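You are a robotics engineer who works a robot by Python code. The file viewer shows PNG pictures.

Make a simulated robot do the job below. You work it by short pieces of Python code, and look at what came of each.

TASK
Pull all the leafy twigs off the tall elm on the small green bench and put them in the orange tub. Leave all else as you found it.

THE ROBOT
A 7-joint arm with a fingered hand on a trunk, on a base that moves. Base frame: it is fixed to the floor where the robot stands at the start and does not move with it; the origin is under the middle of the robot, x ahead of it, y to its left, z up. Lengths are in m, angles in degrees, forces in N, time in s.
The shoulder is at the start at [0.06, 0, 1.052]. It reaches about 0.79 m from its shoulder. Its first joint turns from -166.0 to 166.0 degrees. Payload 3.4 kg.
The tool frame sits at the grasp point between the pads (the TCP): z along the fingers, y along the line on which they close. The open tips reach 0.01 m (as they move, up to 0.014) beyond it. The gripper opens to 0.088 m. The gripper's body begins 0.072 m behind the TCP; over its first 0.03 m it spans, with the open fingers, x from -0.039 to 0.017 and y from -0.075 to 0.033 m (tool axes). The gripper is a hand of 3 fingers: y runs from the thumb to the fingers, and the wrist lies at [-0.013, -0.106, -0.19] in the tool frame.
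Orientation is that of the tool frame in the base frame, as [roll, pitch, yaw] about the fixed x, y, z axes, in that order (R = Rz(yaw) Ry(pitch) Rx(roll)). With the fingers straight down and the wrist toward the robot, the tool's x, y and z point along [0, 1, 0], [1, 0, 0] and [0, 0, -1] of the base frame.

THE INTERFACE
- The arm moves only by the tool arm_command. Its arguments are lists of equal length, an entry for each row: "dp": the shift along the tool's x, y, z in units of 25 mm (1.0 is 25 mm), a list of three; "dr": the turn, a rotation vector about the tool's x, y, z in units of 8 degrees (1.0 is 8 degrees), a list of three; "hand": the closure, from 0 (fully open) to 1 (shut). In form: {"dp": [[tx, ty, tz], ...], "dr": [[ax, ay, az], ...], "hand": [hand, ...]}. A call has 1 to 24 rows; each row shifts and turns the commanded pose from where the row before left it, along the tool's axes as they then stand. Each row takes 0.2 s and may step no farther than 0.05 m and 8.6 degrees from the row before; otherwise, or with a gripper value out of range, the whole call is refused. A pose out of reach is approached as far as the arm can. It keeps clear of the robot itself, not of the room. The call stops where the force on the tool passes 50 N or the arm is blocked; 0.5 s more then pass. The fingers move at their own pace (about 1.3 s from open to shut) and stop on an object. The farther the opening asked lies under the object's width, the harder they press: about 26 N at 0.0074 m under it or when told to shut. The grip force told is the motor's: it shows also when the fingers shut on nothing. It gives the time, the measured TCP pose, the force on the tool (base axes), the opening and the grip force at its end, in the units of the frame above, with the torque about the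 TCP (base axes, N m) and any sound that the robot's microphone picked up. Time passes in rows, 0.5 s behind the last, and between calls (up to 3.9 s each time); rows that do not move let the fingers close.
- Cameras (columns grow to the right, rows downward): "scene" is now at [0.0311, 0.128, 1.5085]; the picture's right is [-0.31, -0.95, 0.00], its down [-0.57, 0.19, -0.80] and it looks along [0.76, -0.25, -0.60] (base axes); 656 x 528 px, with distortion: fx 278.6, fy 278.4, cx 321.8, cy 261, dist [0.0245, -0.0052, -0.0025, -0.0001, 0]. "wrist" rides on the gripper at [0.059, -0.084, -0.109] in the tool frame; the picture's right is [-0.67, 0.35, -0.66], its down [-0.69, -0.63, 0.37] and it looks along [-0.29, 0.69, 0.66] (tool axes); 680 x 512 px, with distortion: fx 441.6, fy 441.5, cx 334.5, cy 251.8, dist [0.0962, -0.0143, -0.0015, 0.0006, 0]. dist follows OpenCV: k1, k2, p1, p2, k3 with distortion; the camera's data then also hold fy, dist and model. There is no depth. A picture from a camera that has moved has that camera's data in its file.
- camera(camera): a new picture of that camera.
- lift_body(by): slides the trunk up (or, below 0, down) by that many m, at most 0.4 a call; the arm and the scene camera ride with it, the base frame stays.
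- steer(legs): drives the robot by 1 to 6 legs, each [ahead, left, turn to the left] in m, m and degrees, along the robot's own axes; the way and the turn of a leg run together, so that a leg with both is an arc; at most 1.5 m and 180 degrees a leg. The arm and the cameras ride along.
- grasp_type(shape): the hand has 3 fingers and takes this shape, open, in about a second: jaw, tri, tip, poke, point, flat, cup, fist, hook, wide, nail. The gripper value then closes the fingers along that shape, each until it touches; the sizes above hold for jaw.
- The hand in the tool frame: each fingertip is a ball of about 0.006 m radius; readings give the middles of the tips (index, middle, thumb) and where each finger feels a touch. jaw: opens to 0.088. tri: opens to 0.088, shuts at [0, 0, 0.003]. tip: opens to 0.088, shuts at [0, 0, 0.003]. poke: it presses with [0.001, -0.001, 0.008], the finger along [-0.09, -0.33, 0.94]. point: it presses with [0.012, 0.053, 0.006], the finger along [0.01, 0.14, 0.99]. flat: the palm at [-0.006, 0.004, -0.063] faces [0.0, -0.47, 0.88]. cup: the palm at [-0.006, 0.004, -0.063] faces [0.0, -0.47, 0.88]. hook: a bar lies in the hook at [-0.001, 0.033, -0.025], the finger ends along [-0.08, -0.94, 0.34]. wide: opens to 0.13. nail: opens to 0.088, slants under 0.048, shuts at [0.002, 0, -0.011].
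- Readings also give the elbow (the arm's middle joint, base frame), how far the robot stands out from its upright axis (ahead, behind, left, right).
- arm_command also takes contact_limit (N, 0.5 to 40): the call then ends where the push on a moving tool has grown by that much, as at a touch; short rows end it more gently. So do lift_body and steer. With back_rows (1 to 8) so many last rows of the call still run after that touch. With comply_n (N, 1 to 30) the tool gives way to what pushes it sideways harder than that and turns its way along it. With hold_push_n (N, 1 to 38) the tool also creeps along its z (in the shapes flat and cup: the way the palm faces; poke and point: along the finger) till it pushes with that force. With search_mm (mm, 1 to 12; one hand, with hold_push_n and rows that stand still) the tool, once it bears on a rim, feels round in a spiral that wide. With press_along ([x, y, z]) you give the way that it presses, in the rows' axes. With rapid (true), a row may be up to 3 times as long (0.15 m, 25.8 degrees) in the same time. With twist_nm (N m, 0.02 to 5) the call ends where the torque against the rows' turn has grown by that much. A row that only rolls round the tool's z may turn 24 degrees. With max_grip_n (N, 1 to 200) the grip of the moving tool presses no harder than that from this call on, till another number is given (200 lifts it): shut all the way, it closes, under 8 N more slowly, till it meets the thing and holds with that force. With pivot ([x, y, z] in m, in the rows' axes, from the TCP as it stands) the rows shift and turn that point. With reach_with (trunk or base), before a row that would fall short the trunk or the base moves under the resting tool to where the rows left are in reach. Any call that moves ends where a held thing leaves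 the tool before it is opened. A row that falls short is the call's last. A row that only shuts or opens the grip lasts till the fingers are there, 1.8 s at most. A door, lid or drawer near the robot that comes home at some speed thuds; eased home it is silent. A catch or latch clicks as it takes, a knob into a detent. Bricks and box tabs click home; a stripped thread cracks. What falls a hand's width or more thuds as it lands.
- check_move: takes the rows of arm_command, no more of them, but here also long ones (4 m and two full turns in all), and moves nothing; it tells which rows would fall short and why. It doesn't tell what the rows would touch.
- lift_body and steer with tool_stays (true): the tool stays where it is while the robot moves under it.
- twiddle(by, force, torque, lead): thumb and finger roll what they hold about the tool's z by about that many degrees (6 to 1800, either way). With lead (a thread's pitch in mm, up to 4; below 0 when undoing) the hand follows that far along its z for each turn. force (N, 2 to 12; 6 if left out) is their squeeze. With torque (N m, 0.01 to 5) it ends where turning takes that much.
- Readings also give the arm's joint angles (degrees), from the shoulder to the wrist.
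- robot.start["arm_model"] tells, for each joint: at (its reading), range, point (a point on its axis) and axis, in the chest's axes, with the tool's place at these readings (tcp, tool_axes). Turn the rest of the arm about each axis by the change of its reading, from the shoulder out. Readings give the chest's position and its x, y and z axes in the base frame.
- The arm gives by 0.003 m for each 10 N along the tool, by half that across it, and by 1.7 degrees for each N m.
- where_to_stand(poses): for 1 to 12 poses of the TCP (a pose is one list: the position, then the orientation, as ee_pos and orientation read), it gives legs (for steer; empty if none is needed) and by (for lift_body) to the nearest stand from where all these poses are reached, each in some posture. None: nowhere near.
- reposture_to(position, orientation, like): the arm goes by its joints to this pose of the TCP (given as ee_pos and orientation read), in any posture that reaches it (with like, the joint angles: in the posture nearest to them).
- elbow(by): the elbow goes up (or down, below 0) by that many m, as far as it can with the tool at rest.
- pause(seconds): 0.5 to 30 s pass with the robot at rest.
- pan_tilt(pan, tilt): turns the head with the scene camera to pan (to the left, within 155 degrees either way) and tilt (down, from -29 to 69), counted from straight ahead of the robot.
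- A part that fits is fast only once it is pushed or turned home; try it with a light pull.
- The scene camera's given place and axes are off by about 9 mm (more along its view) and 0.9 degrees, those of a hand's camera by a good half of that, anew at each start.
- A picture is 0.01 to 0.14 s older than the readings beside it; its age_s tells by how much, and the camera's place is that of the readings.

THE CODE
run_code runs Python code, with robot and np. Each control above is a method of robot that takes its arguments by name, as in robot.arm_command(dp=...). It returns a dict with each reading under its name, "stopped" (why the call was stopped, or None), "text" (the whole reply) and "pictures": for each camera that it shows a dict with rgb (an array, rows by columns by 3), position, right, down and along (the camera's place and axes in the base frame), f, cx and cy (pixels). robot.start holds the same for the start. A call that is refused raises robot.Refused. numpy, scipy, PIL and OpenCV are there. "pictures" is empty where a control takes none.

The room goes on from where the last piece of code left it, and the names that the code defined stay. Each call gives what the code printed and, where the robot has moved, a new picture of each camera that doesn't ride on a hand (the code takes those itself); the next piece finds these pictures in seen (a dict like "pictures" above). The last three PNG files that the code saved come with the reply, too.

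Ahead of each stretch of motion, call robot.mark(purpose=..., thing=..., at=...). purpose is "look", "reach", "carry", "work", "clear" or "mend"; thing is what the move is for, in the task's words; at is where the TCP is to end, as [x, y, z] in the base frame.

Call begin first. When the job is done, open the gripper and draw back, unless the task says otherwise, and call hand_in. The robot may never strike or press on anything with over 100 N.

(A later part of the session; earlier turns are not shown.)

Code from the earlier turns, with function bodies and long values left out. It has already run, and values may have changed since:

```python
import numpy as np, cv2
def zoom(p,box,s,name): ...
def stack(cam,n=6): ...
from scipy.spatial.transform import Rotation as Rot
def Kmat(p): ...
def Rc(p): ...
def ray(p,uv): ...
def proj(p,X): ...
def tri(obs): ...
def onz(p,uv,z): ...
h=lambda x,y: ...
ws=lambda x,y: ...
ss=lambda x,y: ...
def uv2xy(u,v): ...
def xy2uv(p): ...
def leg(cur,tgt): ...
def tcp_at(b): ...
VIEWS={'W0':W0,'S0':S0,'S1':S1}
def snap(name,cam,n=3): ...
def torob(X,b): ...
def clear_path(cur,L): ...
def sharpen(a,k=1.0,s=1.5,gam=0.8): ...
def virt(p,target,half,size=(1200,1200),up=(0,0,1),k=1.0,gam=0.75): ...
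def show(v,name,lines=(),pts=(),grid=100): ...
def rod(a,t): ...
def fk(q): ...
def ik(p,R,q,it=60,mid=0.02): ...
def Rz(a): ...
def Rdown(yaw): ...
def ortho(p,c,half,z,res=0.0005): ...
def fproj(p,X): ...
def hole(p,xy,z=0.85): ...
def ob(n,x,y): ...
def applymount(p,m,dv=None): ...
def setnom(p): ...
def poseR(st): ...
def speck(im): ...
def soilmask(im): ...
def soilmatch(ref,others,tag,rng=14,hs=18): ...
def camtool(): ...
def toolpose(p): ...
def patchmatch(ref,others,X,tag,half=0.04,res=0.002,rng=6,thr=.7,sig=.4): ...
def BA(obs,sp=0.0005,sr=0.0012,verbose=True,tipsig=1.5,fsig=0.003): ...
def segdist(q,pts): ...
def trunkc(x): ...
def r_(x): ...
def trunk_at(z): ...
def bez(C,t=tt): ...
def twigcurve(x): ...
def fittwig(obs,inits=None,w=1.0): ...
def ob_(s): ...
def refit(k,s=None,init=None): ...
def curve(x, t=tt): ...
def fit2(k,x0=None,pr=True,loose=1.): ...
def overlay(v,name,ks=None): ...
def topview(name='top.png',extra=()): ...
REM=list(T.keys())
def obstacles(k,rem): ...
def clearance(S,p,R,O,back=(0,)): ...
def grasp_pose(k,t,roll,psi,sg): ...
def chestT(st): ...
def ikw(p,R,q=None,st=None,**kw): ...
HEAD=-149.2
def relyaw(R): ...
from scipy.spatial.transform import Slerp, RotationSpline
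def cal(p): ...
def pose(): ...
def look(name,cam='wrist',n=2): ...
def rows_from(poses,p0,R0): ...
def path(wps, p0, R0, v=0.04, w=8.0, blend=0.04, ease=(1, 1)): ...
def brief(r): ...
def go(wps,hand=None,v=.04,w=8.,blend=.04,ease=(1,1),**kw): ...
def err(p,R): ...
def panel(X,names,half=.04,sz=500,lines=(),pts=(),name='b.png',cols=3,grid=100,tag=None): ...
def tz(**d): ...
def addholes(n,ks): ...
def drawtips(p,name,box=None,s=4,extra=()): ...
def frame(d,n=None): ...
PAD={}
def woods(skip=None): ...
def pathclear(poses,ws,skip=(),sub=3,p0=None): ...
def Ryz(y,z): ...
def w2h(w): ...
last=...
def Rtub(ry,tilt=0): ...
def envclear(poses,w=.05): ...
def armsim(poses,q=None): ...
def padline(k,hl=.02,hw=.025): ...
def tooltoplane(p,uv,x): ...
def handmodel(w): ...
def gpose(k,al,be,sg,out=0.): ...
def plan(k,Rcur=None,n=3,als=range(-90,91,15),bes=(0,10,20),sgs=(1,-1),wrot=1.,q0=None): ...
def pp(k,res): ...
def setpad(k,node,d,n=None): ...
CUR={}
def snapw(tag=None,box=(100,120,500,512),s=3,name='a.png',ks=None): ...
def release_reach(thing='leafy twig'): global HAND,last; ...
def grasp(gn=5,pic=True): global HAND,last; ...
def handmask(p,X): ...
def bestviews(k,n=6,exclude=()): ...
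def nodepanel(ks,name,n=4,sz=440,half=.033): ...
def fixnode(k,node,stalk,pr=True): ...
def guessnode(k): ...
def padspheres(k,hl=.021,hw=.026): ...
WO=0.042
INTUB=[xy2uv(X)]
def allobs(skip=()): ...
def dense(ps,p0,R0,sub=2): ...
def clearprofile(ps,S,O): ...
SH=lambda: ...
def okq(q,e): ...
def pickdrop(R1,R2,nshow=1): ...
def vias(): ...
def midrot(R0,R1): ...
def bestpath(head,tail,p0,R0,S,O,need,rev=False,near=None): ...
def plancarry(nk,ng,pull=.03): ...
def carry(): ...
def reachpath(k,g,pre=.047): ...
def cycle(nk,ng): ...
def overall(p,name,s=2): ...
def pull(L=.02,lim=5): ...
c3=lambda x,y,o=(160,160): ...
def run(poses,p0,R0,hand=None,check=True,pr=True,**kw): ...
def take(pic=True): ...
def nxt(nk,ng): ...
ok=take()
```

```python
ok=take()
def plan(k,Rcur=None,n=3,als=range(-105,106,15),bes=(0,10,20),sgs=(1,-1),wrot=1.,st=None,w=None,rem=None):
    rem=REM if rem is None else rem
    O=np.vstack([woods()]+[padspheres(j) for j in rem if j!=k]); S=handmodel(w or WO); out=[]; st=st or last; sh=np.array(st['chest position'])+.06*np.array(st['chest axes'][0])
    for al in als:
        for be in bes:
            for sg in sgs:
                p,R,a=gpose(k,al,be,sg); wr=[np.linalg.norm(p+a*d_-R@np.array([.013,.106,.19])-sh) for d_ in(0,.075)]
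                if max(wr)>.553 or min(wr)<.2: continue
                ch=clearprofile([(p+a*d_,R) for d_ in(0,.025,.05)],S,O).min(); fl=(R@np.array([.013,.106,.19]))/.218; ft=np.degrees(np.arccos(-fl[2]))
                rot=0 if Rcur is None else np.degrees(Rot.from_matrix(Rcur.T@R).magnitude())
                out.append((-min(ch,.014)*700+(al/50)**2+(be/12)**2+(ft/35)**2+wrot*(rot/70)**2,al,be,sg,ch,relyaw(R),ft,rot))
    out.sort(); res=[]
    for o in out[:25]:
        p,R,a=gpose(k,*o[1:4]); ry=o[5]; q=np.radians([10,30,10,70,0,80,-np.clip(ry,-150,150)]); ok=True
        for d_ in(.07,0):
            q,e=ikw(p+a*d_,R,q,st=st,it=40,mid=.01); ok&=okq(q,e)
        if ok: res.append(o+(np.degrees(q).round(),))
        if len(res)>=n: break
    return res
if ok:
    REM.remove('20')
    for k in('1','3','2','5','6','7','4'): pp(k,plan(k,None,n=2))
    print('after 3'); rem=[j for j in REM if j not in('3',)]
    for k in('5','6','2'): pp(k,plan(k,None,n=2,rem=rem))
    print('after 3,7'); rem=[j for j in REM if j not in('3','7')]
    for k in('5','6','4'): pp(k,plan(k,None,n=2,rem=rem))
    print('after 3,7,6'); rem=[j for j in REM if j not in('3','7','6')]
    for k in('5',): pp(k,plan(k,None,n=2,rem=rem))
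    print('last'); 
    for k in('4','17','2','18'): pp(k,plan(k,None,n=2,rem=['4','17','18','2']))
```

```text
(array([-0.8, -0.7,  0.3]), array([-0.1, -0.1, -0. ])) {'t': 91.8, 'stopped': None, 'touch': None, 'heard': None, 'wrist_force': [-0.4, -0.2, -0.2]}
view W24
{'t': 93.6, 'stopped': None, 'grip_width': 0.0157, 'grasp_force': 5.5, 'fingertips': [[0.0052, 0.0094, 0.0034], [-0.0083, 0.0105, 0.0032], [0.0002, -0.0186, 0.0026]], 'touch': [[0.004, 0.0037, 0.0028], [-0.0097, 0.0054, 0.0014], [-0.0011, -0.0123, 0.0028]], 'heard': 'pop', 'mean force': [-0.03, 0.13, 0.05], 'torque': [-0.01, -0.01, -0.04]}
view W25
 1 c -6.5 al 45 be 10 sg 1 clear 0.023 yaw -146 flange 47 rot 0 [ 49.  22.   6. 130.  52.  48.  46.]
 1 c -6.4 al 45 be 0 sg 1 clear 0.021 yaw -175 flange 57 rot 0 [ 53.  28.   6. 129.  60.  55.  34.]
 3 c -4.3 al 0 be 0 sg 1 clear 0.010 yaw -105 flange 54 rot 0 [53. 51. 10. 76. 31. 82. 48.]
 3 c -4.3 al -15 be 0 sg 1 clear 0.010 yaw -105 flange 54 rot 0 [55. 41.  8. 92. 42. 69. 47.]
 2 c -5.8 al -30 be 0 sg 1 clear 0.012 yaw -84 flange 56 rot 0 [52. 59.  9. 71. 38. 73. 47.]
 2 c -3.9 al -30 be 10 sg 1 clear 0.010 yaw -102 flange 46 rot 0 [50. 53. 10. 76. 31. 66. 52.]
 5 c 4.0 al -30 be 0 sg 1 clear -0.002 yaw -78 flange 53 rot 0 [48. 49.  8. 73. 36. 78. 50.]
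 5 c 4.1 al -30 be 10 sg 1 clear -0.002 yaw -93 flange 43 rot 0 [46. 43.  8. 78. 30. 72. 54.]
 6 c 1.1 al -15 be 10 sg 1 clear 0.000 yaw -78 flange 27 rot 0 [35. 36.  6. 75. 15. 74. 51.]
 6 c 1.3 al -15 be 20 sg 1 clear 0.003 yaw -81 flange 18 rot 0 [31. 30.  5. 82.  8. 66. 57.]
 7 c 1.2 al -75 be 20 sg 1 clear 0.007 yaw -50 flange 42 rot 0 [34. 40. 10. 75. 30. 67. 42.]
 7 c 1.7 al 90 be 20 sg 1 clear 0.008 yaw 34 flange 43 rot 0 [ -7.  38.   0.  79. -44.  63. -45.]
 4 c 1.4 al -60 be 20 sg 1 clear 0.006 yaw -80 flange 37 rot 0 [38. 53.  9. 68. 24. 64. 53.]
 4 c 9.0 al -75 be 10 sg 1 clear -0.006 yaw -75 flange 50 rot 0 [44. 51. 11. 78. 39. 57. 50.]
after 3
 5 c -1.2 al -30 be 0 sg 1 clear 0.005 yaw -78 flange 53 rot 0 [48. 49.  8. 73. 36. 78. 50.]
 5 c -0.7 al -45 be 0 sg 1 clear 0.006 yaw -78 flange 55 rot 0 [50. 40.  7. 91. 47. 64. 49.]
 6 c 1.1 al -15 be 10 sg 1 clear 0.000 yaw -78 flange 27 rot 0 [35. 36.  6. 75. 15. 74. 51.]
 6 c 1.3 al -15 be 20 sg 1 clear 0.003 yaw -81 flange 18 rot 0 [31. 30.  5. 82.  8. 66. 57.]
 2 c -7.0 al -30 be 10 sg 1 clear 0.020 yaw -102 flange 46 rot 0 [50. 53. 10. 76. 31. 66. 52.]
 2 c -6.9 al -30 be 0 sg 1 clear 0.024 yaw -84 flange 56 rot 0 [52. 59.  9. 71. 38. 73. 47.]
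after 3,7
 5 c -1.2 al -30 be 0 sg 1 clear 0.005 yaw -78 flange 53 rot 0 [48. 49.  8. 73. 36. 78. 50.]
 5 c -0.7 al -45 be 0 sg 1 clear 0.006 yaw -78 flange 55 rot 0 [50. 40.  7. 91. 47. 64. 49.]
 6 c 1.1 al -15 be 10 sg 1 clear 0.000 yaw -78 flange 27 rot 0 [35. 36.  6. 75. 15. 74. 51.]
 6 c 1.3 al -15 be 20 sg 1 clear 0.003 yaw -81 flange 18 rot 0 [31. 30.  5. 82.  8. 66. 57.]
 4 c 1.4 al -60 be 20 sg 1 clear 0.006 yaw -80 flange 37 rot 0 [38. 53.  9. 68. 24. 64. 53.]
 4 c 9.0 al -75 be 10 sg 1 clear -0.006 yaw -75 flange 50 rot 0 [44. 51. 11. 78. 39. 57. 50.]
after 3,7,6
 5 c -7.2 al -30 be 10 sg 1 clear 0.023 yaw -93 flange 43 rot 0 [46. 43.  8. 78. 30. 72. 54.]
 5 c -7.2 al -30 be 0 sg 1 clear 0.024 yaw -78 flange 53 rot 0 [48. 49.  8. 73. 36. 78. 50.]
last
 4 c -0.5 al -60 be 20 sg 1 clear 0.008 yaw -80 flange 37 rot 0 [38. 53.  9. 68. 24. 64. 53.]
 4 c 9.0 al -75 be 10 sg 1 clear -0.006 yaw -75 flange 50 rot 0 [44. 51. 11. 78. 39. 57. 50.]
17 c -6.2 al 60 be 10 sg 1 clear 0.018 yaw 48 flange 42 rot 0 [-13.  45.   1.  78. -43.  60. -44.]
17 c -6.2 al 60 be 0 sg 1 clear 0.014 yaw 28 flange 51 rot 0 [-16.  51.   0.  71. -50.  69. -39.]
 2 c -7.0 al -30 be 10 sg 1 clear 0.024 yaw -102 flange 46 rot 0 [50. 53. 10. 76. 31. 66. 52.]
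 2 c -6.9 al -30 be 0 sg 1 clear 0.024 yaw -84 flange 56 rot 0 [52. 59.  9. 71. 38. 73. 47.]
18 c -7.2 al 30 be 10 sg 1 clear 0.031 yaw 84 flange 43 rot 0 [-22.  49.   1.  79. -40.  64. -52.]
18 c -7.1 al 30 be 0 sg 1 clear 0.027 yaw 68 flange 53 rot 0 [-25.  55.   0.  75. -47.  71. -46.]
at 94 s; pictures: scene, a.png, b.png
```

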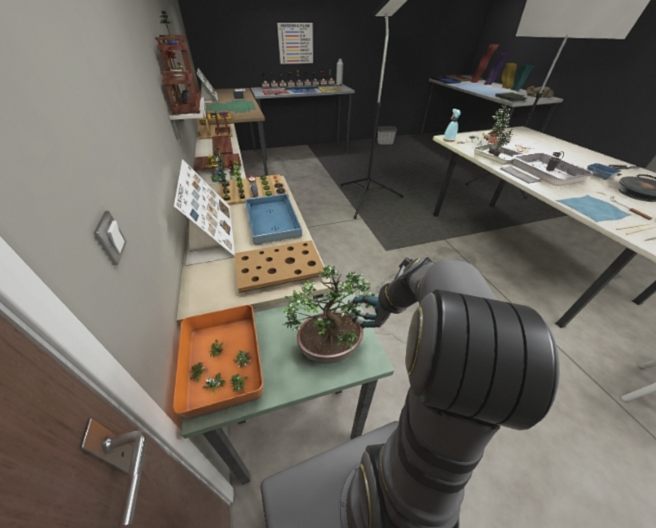

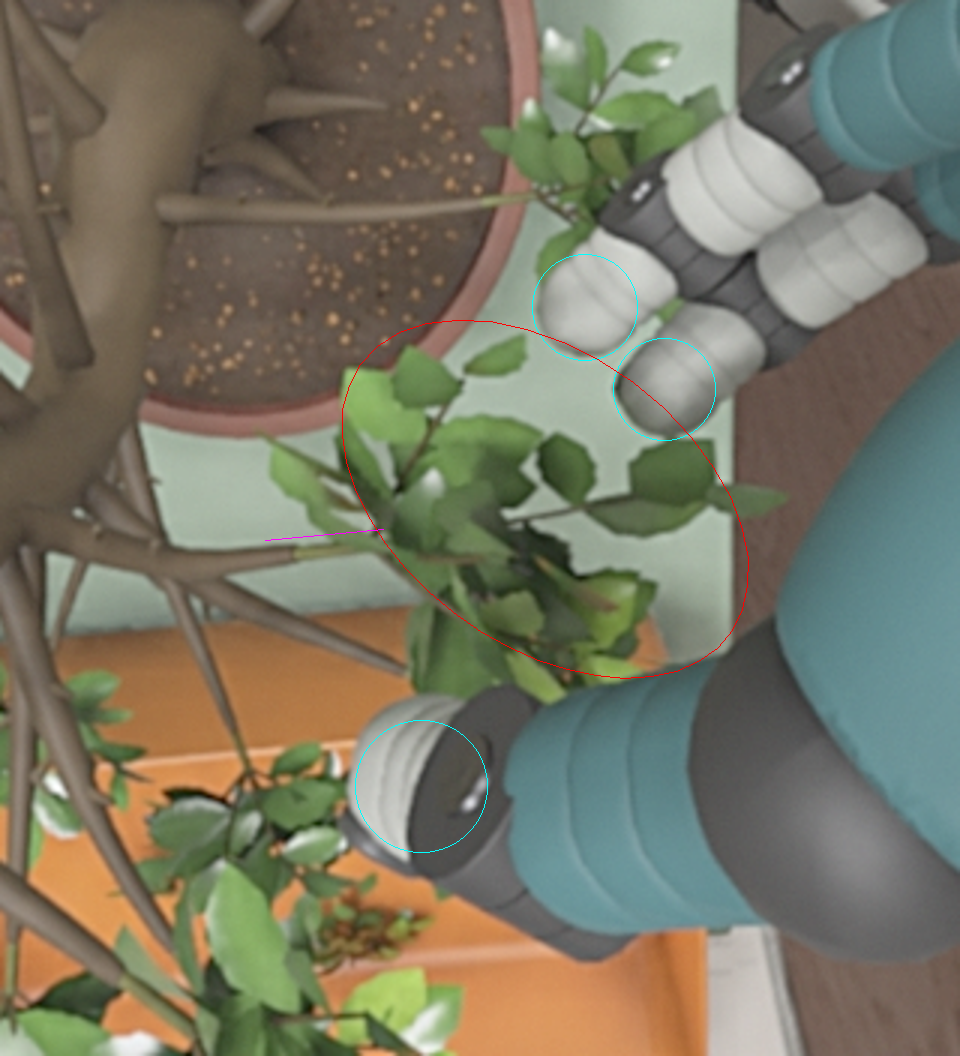

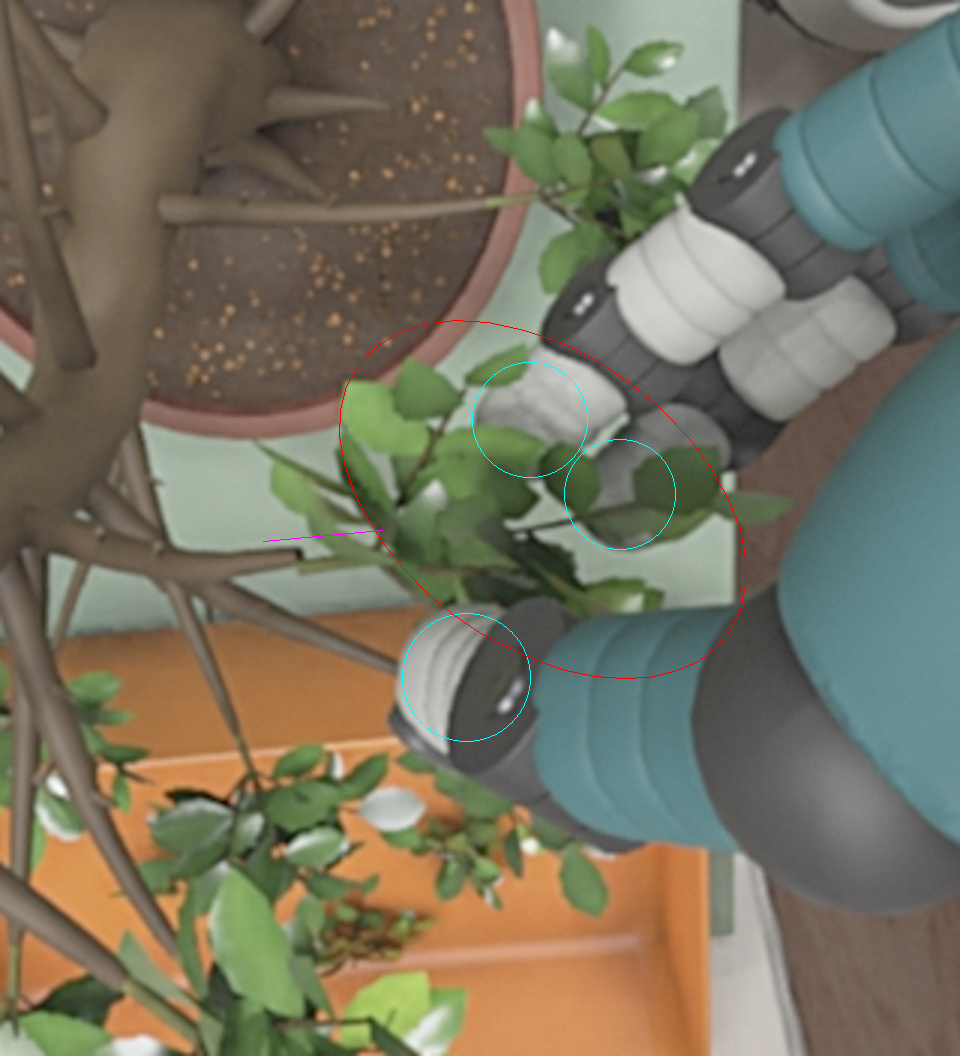

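```python
YLO=-235
def relyaw(R): return (np.degrees(np.arctan2(R[1,1],R[0,1]))-HEAD-YLO)%360+YLO
_gpose=gpose
def gpose(k,al,be,sg,out=0.):
    p,R,a=_gpose(k,al,be,sg,out); return p+PAD[k][1][:,2]*.0012,R,a
R_=pose()[1]
for k in('9','12','1'): pp(k,plan(k,R_,n=3,wrot=1))
print('after 9'); pp('12',plan('12',R_,n=3,rem=[j for j in REM if j!='9']))
print('after 9,1'); pp('12',plan('12',R_,n=3,rem=[j for j in REM if j not in('9','1')]))
nodepanel(['9','12','14'],'a.png')
```

```text
9 c -8.9 al 15 be 0 sg 1 clear 0.022 yaw -195 flange 24 rot 38 [ 22.  -8.   7. 123.  17.  51. 160.]
 9 c -8.6 al 30 be 0 sg 1 clear 0.021 yaw -195 flange 30 rot 27 [ 29.  -3.   5. 121.  30.  59. 135.]
 9 c -8.2 al 30 be 10 sg 1 clear 0.024 yaw -188 flange 22 rot 30 [ 28.   3.   7. 112.  21.  68. 143.]
12 c -4.9 al 75 be 10 sg 1 clear 0.017 yaw -168 flange 49 rot 14 [ 35.   7.   5. 137.  60.  49.  62.]
12 c -3.6 al -45 be 10 sg 1 clear 0.013 yaw 123 flange 46 rot 111 [-18.  21.   5. 115. -43.  64. -57.]
12 c -3.5 al 75 be 20 sg 1 clear 0.015 yaw -155 flange 39 rot 9 [ 32.   4.   7. 134.  45.  47.  80.]
 1 c -6.5 al 45 be 10 sg 1 clear 0.022 yaw -146 flange 47 rot 18 [ 49.  22.   6. 130.  52.  49.  46.]
 1 c -6.3 al 45 be 0 sg 1 clear 0.020 yaw -175 flange 57 rot 24 [ 53.  28.   6. 129.  60.  55.  34.]
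 1 c -5.6 al 60 be 10 sg 1 clear 0.021 yaw -136 flange 48 rot 32 [ 51.  29.  10. 119.  39.  57.  46.]
after 9
12 c -4.9 al 75 be 10 sg 1 clear 0.017 yaw -168 flange 49 rot 14 [ 35.   7.   5. 137.  60.  49.  62.]
12 c -3.6 al -45 be 10 sg 1 clear 0.013 yaw 123 flange 46 rot 111 [-18.  21.   5. 115. -43.  64. -57.]
12 c -3.5 al 75 be 20 sg 1 clear 0.015 yaw -155 flange 39 rot 9 [ 32.   4.   7. 134.  45.  47.  80.]
after 9,1
12 c -4.9 al 75 be 10 sg 1 clear 0.017 yaw -168 flange 49 rot 14 [ 35.   7.   5. 137.  60.  49.  62.]
12 c -3.6 al 90 be 10 sg 1 clear 0.018 yaw -160 flange 51 rot 27 [ 43.  16.  11. 127.  49.  58.  57.]
12 c -3.6 al -45 be 10 sg 1 clear 0.013 yaw 123 flange 46 rot 111 [-18.  21.   5. 115. -43.  64. -57.]
at 94 s; pictures: a.png
```

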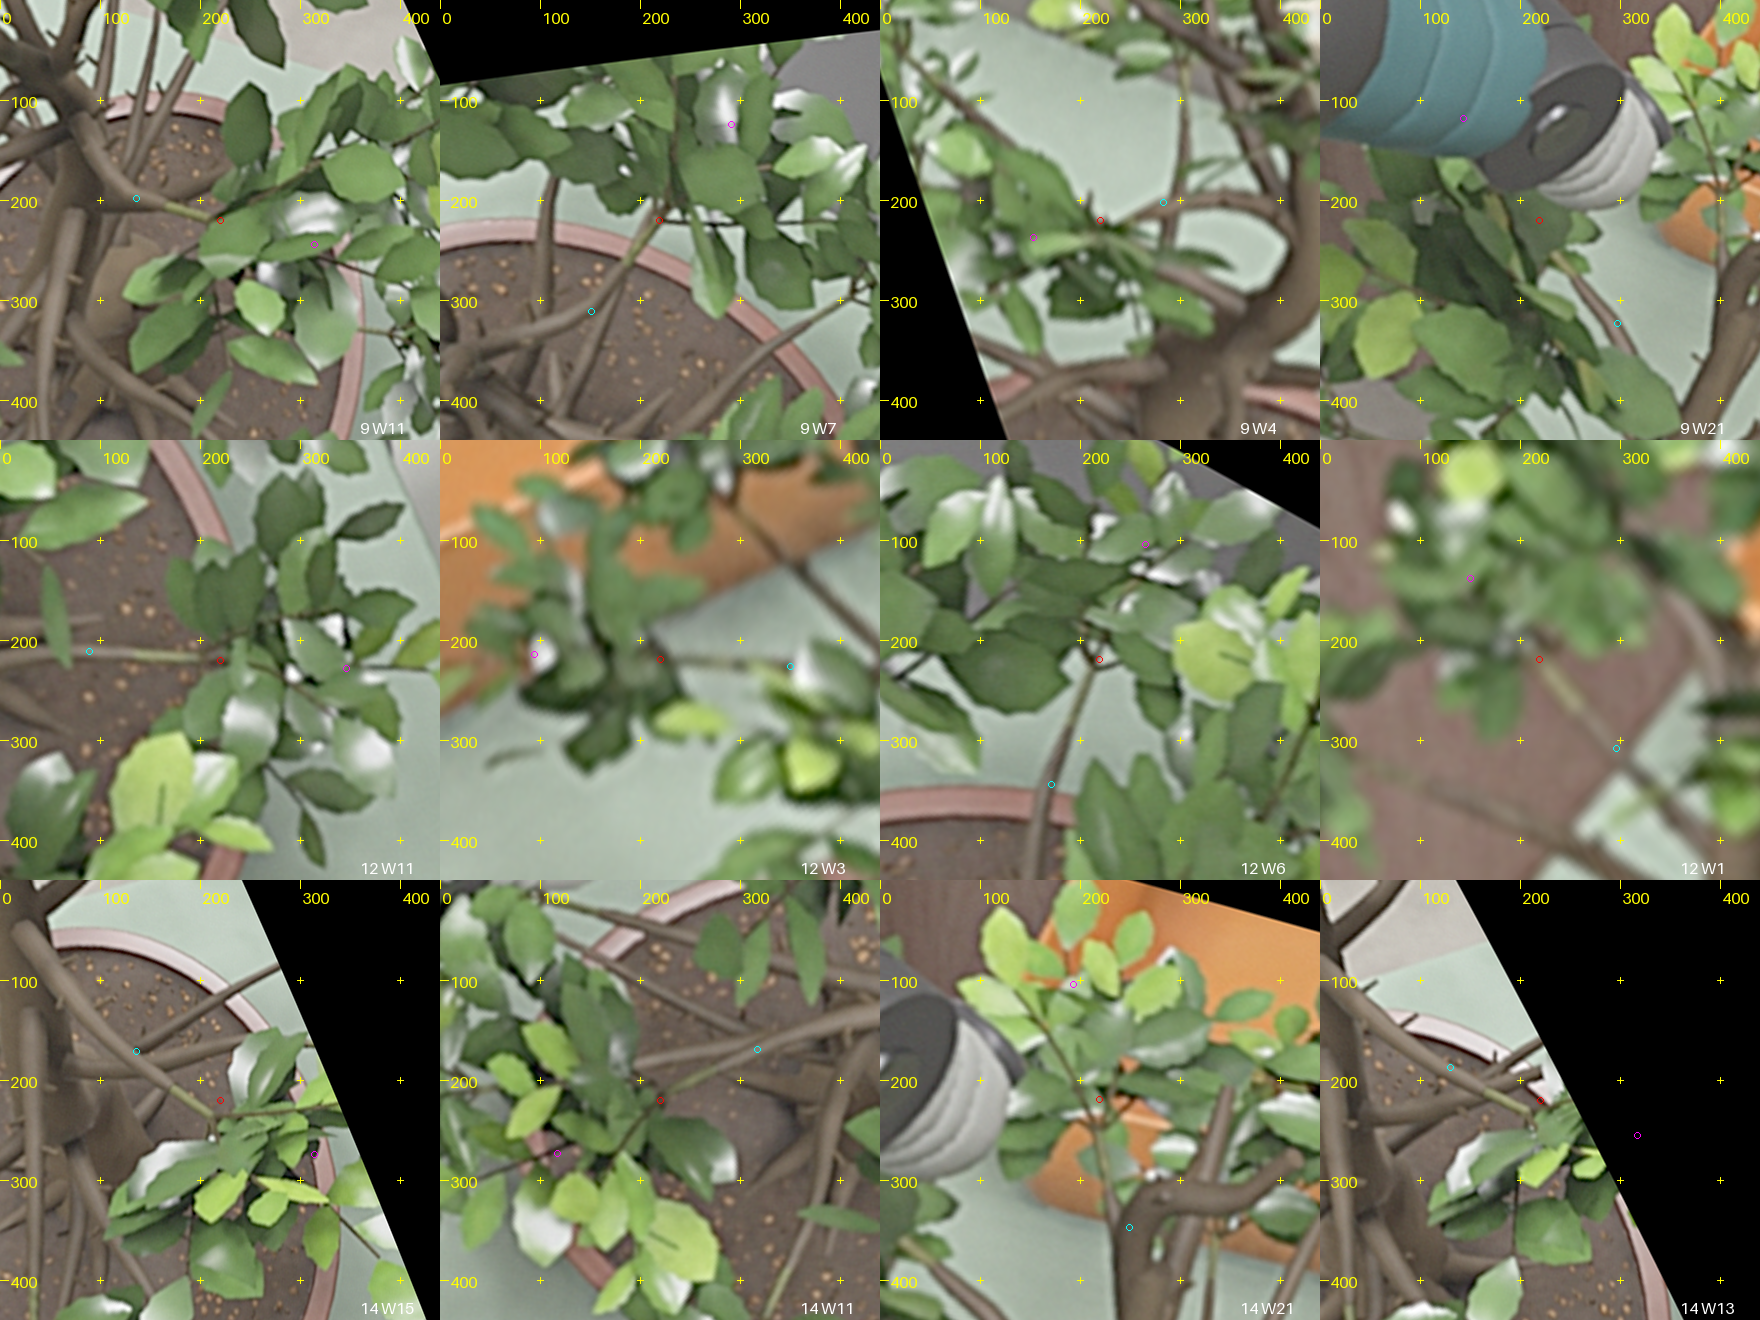

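```python
fixnode('14',dict(W15=(218,238),W21=(217,240),W13=(218,238)),dict(W15=(140,185),W13=(135,192),W21=(240,330)))
fixnode('9',{},dict(W21=(290,325)))
YLO=-185
import inspect
def pickdrop(R1,R2):
    sl=Slerp([0,1],Rot.from_matrix([R1,R2])); c=[]; I=np.array(INTUB); sh=SH(); WV=np.array([.013,.106,.19])
    for s_ in(0,.5,1):
      for ey in(0,20,40):
        Rs=sl(s_).as_matrix(); Rs=Rz(-np.sign(relyaw(Rs))*ey)@Rs
        for u_ in(.065,.11,.16,.21,.26):
            for v_ in(.44,.475,.515,.555):
                p=np.r_[uv2xy(u_,v_),.80]; D=np.linalg.norm(I-[u_,v_],axis=1); crowd=np.exp(-(D/.04)**2).sum(); p[2]+=min(.022,.018*crowd)
                rad=p-sh; rad[2]=0; rad/=np.linalg.norm(rad); ax=np.cross(rad,[0,0,1])
                fl=Rs@WV/.218; t0=np.degrees(np.arctan2(fl@rad,-fl[2])); side=np.degrees(np.arcsin(fl@ax))
                for ft in(max(t0,0),15,30,45):
                    for keep in(1,.5,0):
                        R=rod(ax,np.radians(ft-t0))@Rs; f2=R@WV/.218; a2=np.cross(f2,ax); R=rod(a2/np.linalg.norm(a2),-np.radians(side*(1-keep)))@R
                        if -R[2,2]<.6 or abs(relyaw(R))>142: continue
                        wr=p-R@WV
                        if np.linalg.norm(wr-sh)>.545 or xy2uv(wr)[1]>.51: continue
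                        r1,r2=[np.degrees(np.arccos(np.clip((np.trace(A.T@R)-1)/2,-1,1))) for A in(R1,R2)]
                        c.append((5*crowd+(r1**2+r2**2)/80**2+(r1+r2)/200+u_*4,p,R,(u_,v_,s_,round(ft),round(r1),round(r2))))
    c.sort(key=lambda a:a[0])
    for co,p,R,info in c[:400]:
        ev=envclear([(p,R),(p+[0,0,.04],R)],WO)
        if ev['wall']<25 or ev['rim']<16 or ev['floor']<14: continue
        if all(okq(*ikw(p+[0,0,dz],R,np.radians([-25,50,-10,70,0,50,-np.clip(relyaw(R),-150,150)*.8]),it=40,mid=.01)) for dz in(0,.12)): print('drop',info,'yaw %.0f'%relyaw(R),'cost %.1f'%co); return p,R
nxt('1',(45,8,1))
```

```text
14 cost 4.3 node [ 0.7893 -0.2017  1.0126] dn [ 0.1  0.5 -2.3] dc [-2.5 -0.8 -5.9] az 327 el 20 sd [0.5 0.5 1.1]
9 cost 2.0 node [ 0.7783 -0.1522  1.0462] dn [-2.3  1.1  3. ] dc [-1.  -0.4  0.6] az 14 el 40 sd [0.7 0.8 2.2]
drop (0.065, 0.515, 0.5, 30, 43, 37) yaw -92 cost 2.4
rows 18 L 0.68 via [[0.9, -0.2, 1.05]] clear 20 {'wall': 74, 'rim': 40, 'floor': 14} {'arm_tree': 89, 'arm_wall': 36, 'ikerr': np.float64(0.0001), 'j4': (58, 141), 'j6': (29, 55)}
{'t': 98.2, 'stopped': None, 'grip_width': 0.0129, 'grasp_force': 4.6, 'touch': [[0.0043, 0.0048, 0.0031], [-0.0096, 0.0064, 0.0024], [-0.0005, -0.0129, 0.0017]], 'heard': None, 'wrist_force': [0.4, 0.2, 0.7], 'joint angles': [-23.1, 70.8, 1.8, 56.7, -9.1, 30.4, 141.1]} (array([ 3.3, -1.2,  0.8]), array([0.3, 0.5, 0.3]))
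rows 20 L 0.80 via [[0.9, -0.2, 1.1]] clear 25 {'wall': 74, 'rim': 37, 'floor': 29} {'arm_tree': 90, 'arm_wall': 38, 'ikerr': np.float64(0.0002), 'j4': (59, 142), 'j6': (24, 60)}
{'t': 99.5, 'grip_width': 0.0422, 'touch': None, 'heard': None, 'stopped': None}
{'t': 104.8, 'ee_pos': [0.8233, -0.0501, 0.93], 'orientation': [-102.4, 4.1, 171.1], 'wrist_force': [1.0, -0.5, 0.2], 'torque': [0.04, 0.03, 0.0], 'grip_width': 0.0426, 'grasp_force': 0.1, 'fingertips': [[0.0054, 0.0272, 0.0033], [-0.0098, 0.0278, 0.0021], [-0.0001, -0.0294, 0.0032]], 'joint angles': [45.2, 23.6, -8.0, 127.2, 51.7, 57.9, 38.7], 'elbow': [1.0134, 0.0287, 1.3242], "joints allow a turn about the tool's z of": [140.0, -270.0]}
(array([ 1.1, -1.8, -3.1]), array([-0.1, -0.2, -0.1]))
view W26
[(array([-3. , -1.4, -0.2]), array([-0.34,  0.03, -0.31])), (array([-1.3,  1.9, -0.7]), array([-0.24,  0.09, -0.13]))]
at 105 s; pictures: scene, a.png
```

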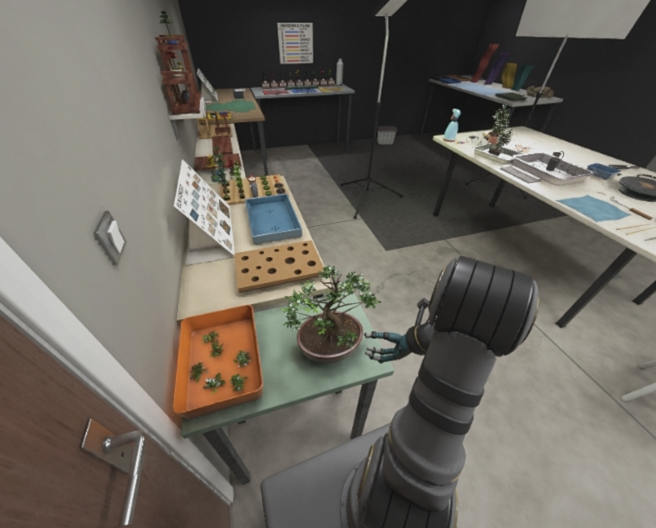

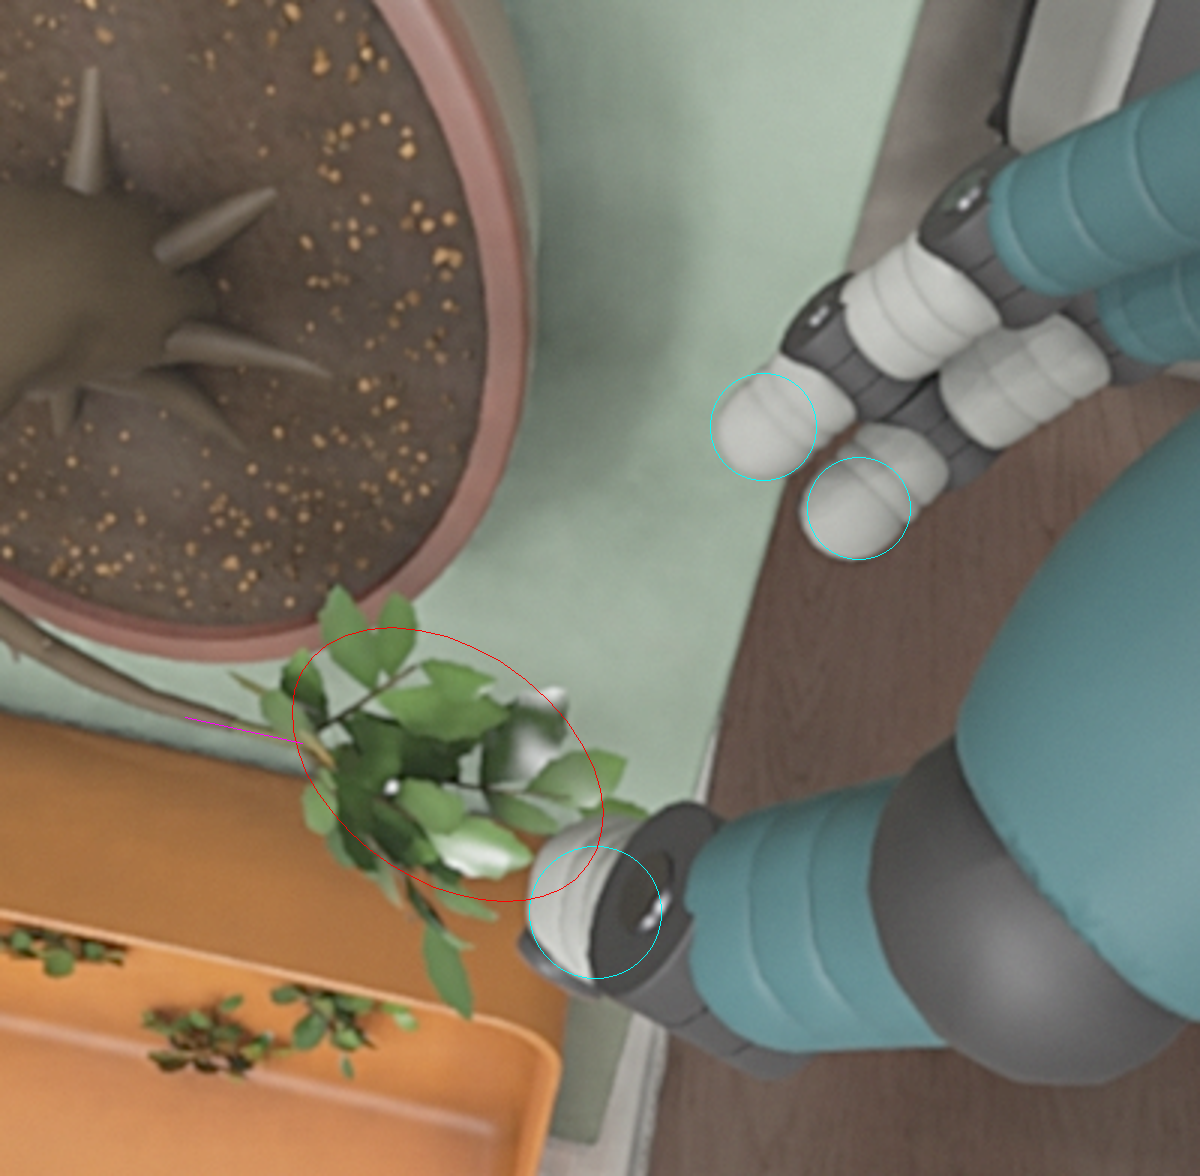

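```python
ok=take()
if ok:
    REM.remove('1'); R_=pose()[1]
    for k in('3','2'): pp(k,plan(k,R_,n=3,wrot=.3,als=range(-45,46,15),bes=(0,5,10,20)))
    nodepanel(['3','2','5'],'c.png')
```

```text
(array([ 0.2, -0.7,  1.5]), array([-0.1, -0.2, -0.1])) {'t': 107.3, 'stopped': None, 'touch': None, 'heard': None, 'wrist_force': [0.1, 0.4, -0.2]}
view W27
{'t': 109.0, 'stopped': None, 'grip_width': 0.0139, 'grasp_force': 5.5, 'fingertips': [[0.005, 0.0111, 0.0038], [-0.0085, 0.0125, 0.0036], [0.0015, -0.0171, 0.0024]], 'touch': [[0.0048, 0.0068, 0.0032], [-0.0088, 0.0087, 0.0027], [-0.0008, -0.013, 0.0005]], 'heard': None, 'mean force': [-0.11, 0.05, 0.15], 'torque': [0.04, 0.0, -0.01]}
view W28
{'t': 110.1, 'stopped': "stopped in row 3: the force on the tool changed by as much as was asked; the commanded pose now lies on the row's line, as far along as the tool got", 'grip_width': 0.0144, 'grasp_force': 5.0, 'touch': [[0.0051, 0.0062, 0.0018], [-0.0096, 0.0079, 0.0022], [-0.0016, -0.0132, 0.0018]], 'heard': 'pop', 'wrist_force': [-0.7, -0.6, 0.1]} moved 2.7
PULL PROBLEM
view W29
at 110 s; pictures: scene, a.png, b.png, c.png
```

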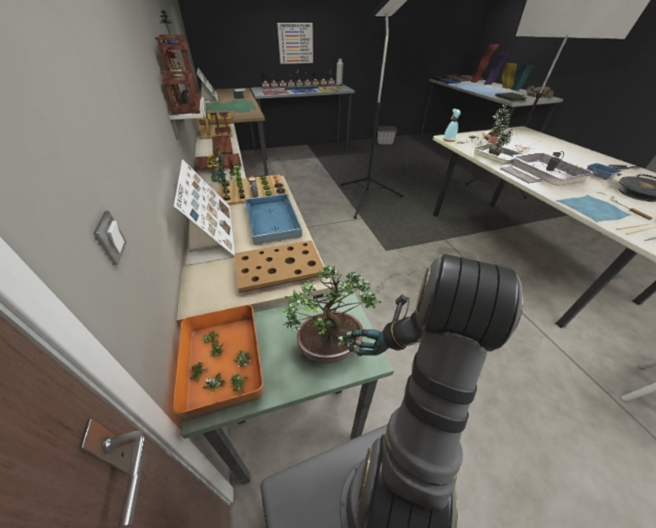

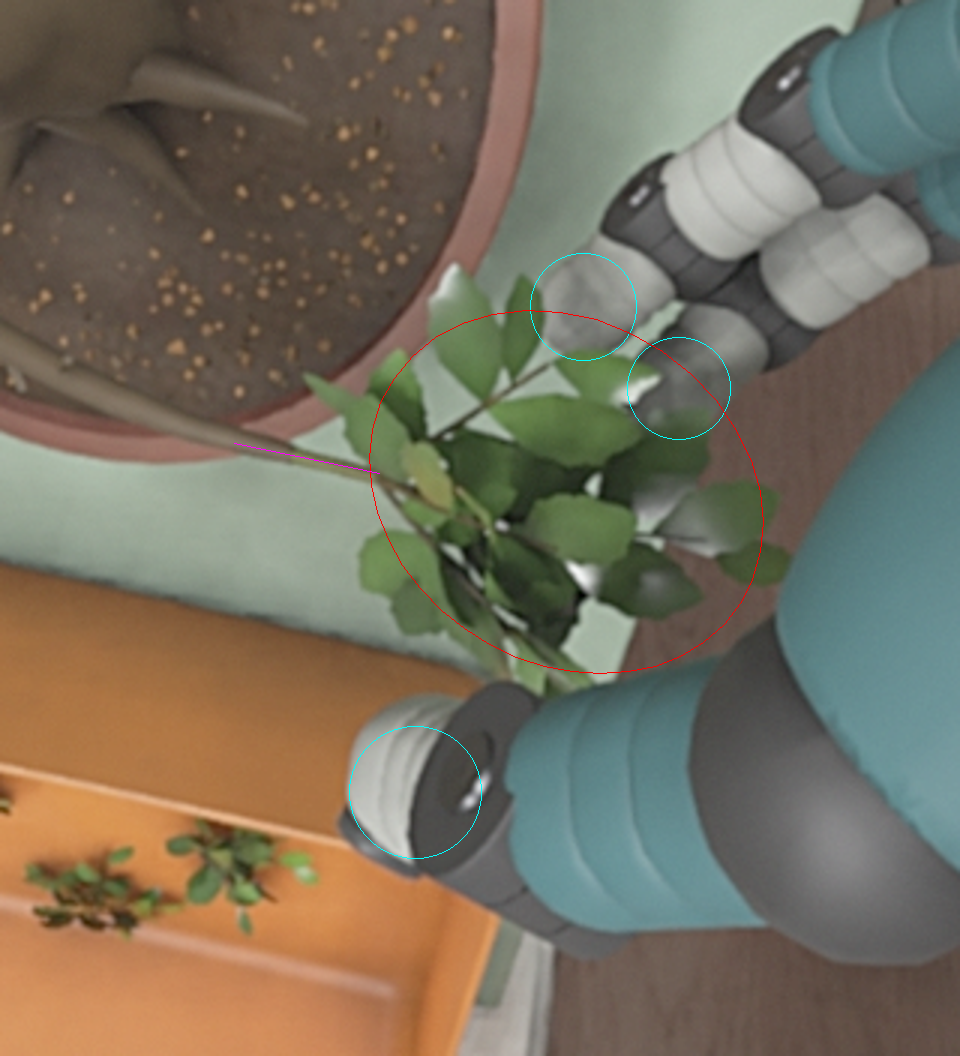

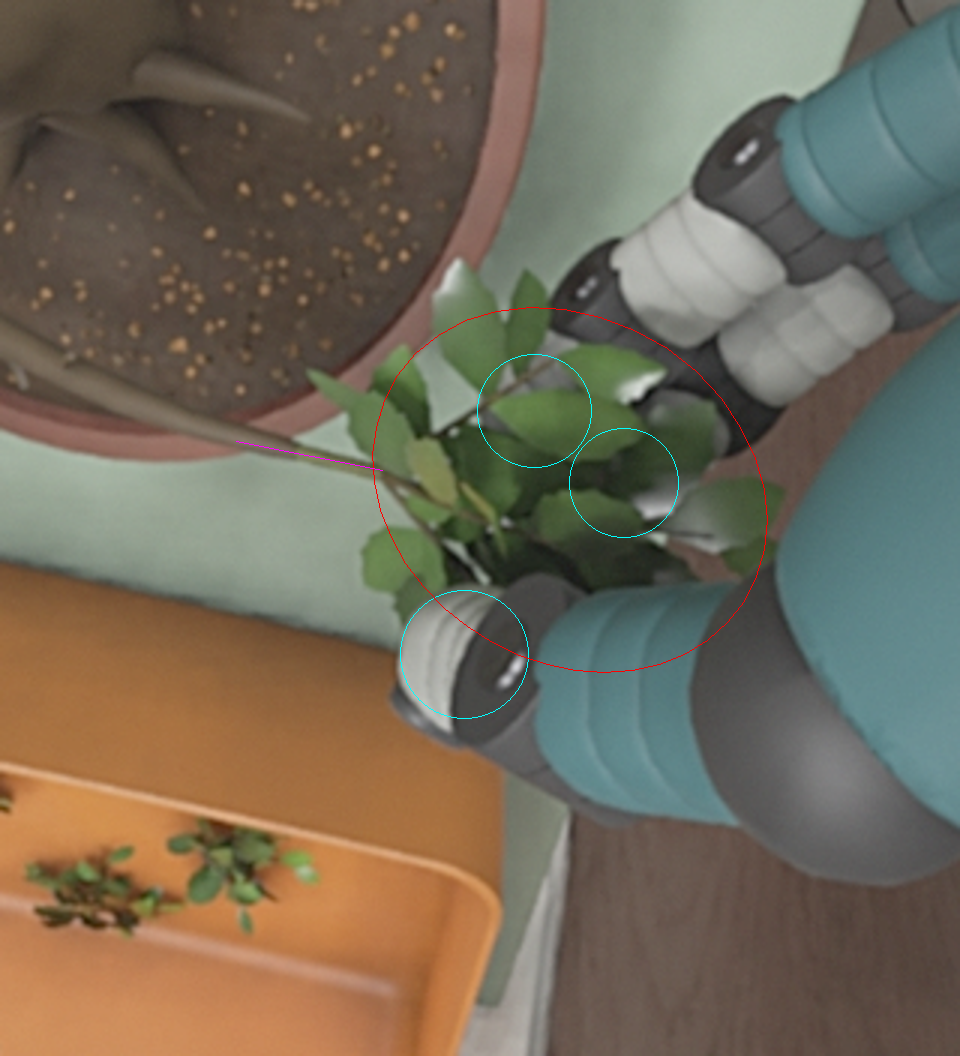

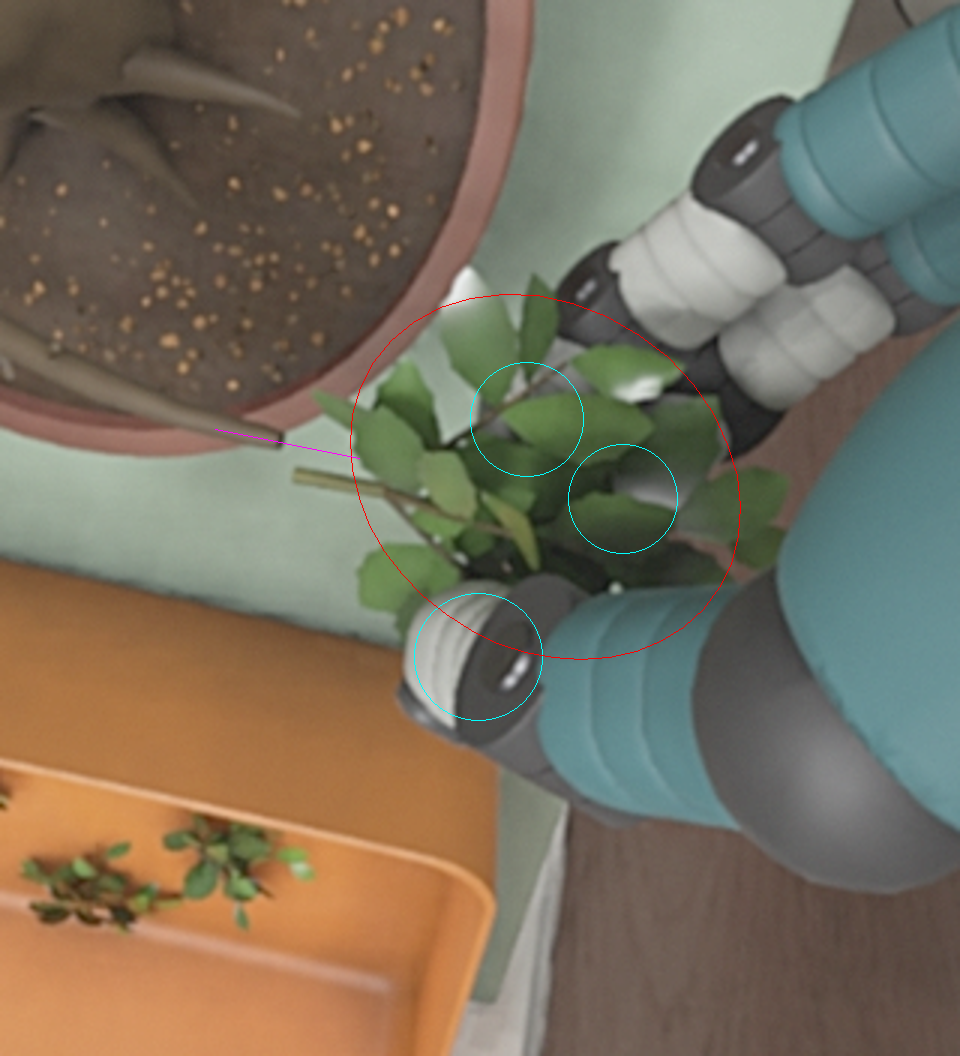

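```python
def potshift(n):
    for ref in('W3','W2','W0'):
        A=ortho(VIEWS[ref],(0.7345,-0.156),.11,.8205,.0005)[0]; B=ortho(VIEWS[n],(0.7345,-0.156),.11,.8205,.0005)[0]
        a=speck(A)*soilmask(A); b_=speck(B)*soilmask(B); yy,xx=np.mgrid[:440,:440]; m=(np.hypot(xx-220,yy-220)<125)&(np.hypot(xx-220,yy-220)>55)
        c=cv2.matchTemplate(b_.astype('float32'),(a*m)[30:-30,30:-30].astype('float32'),cv2.TM_CCORR_NORMED); j,i=np.unravel_index(c.argmax(),c.shape); print(ref,'shift mm',(i-30)*.5,-(j-30)*.5,'ncc %.2f'%c.max(),end=' | ')
    print()
potshift('W23'); potshift('W29')
CUR['pulled']=False; REM.remove('1'); R_=pose()[1]
def take(pic=True):
    if not grasp(6,pic): print('NOT CLOSED'); return False
    if last['grip_width']<.006: print('EMPTY'); return False
    CUR['pulled']=False
    if last.get('heard')!='pop':
        r=pull(.015,8); CUR['pulled']=not r['stopped']
        if r.get('heard')!='pop' or r['grip_width']<.006: print('PULL PROBLEM'); snapw(box=(160,160,480,512),name='c.png'); return False
    REM.remove(CUR['k']); return True
for k in('3','2'): pp(k,plan(k,R_,n=3,wrot=.3,als=range(-45,46,15),bes=(0,5,10,20)))
nodepanel(['3','2','5'],'c.png',n=4)
```

```text
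W3 shift mm 1.0 -2.0 ncc 0.21 | W2 shift mm 0.5 -1.5 ncc 0.19 | W0 shift mm 0.5 -2.0 ncc 0.16 | 
W3 shift mm 1.0 -2.0 ncc 0.28 | W2 shift mm 0.5 -2.0 ncc 0.25 | W0 shift mm 0.5 -2.5 ncc 0.24 | 
 3 c -4.5 al 0 be 0 sg 1 clear 0.010 yaw -105 flange 54 rot 26 [53. 50. 10. 76. 31. 82. 48.]
 3 c -4.5 al -15 be 0 sg 1 clear 0.010 yaw -105 flange 54 rot 13 [55. 41.  8. 92. 42. 69. 47.]
 3 c -4.3 al 0 be 5 sg 1 clear 0.009 yaw -105 flange 49 rot 25 [51. 47.  9. 78. 29. 78. 49.]
 2 c -5.4 al -30 be 0 sg 1 clear 0.012 yaw -84 flange 56 rot 19 [52. 59.  9. 71. 38. 73. 47.]
 2 c -4.4 al -30 be 5 sg 1 clear 0.010 yaw -97 flange 51 rot 18 [51. 56. 10. 74. 34. 69. 50.]
 2 c -3.5 al -30 be 10 sg 1 clear 0.009 yaw -102 flange 46 rot 18 [50. 53. 10. 77. 31. 66. 52.]
at 110 s; pictures: c.png
```

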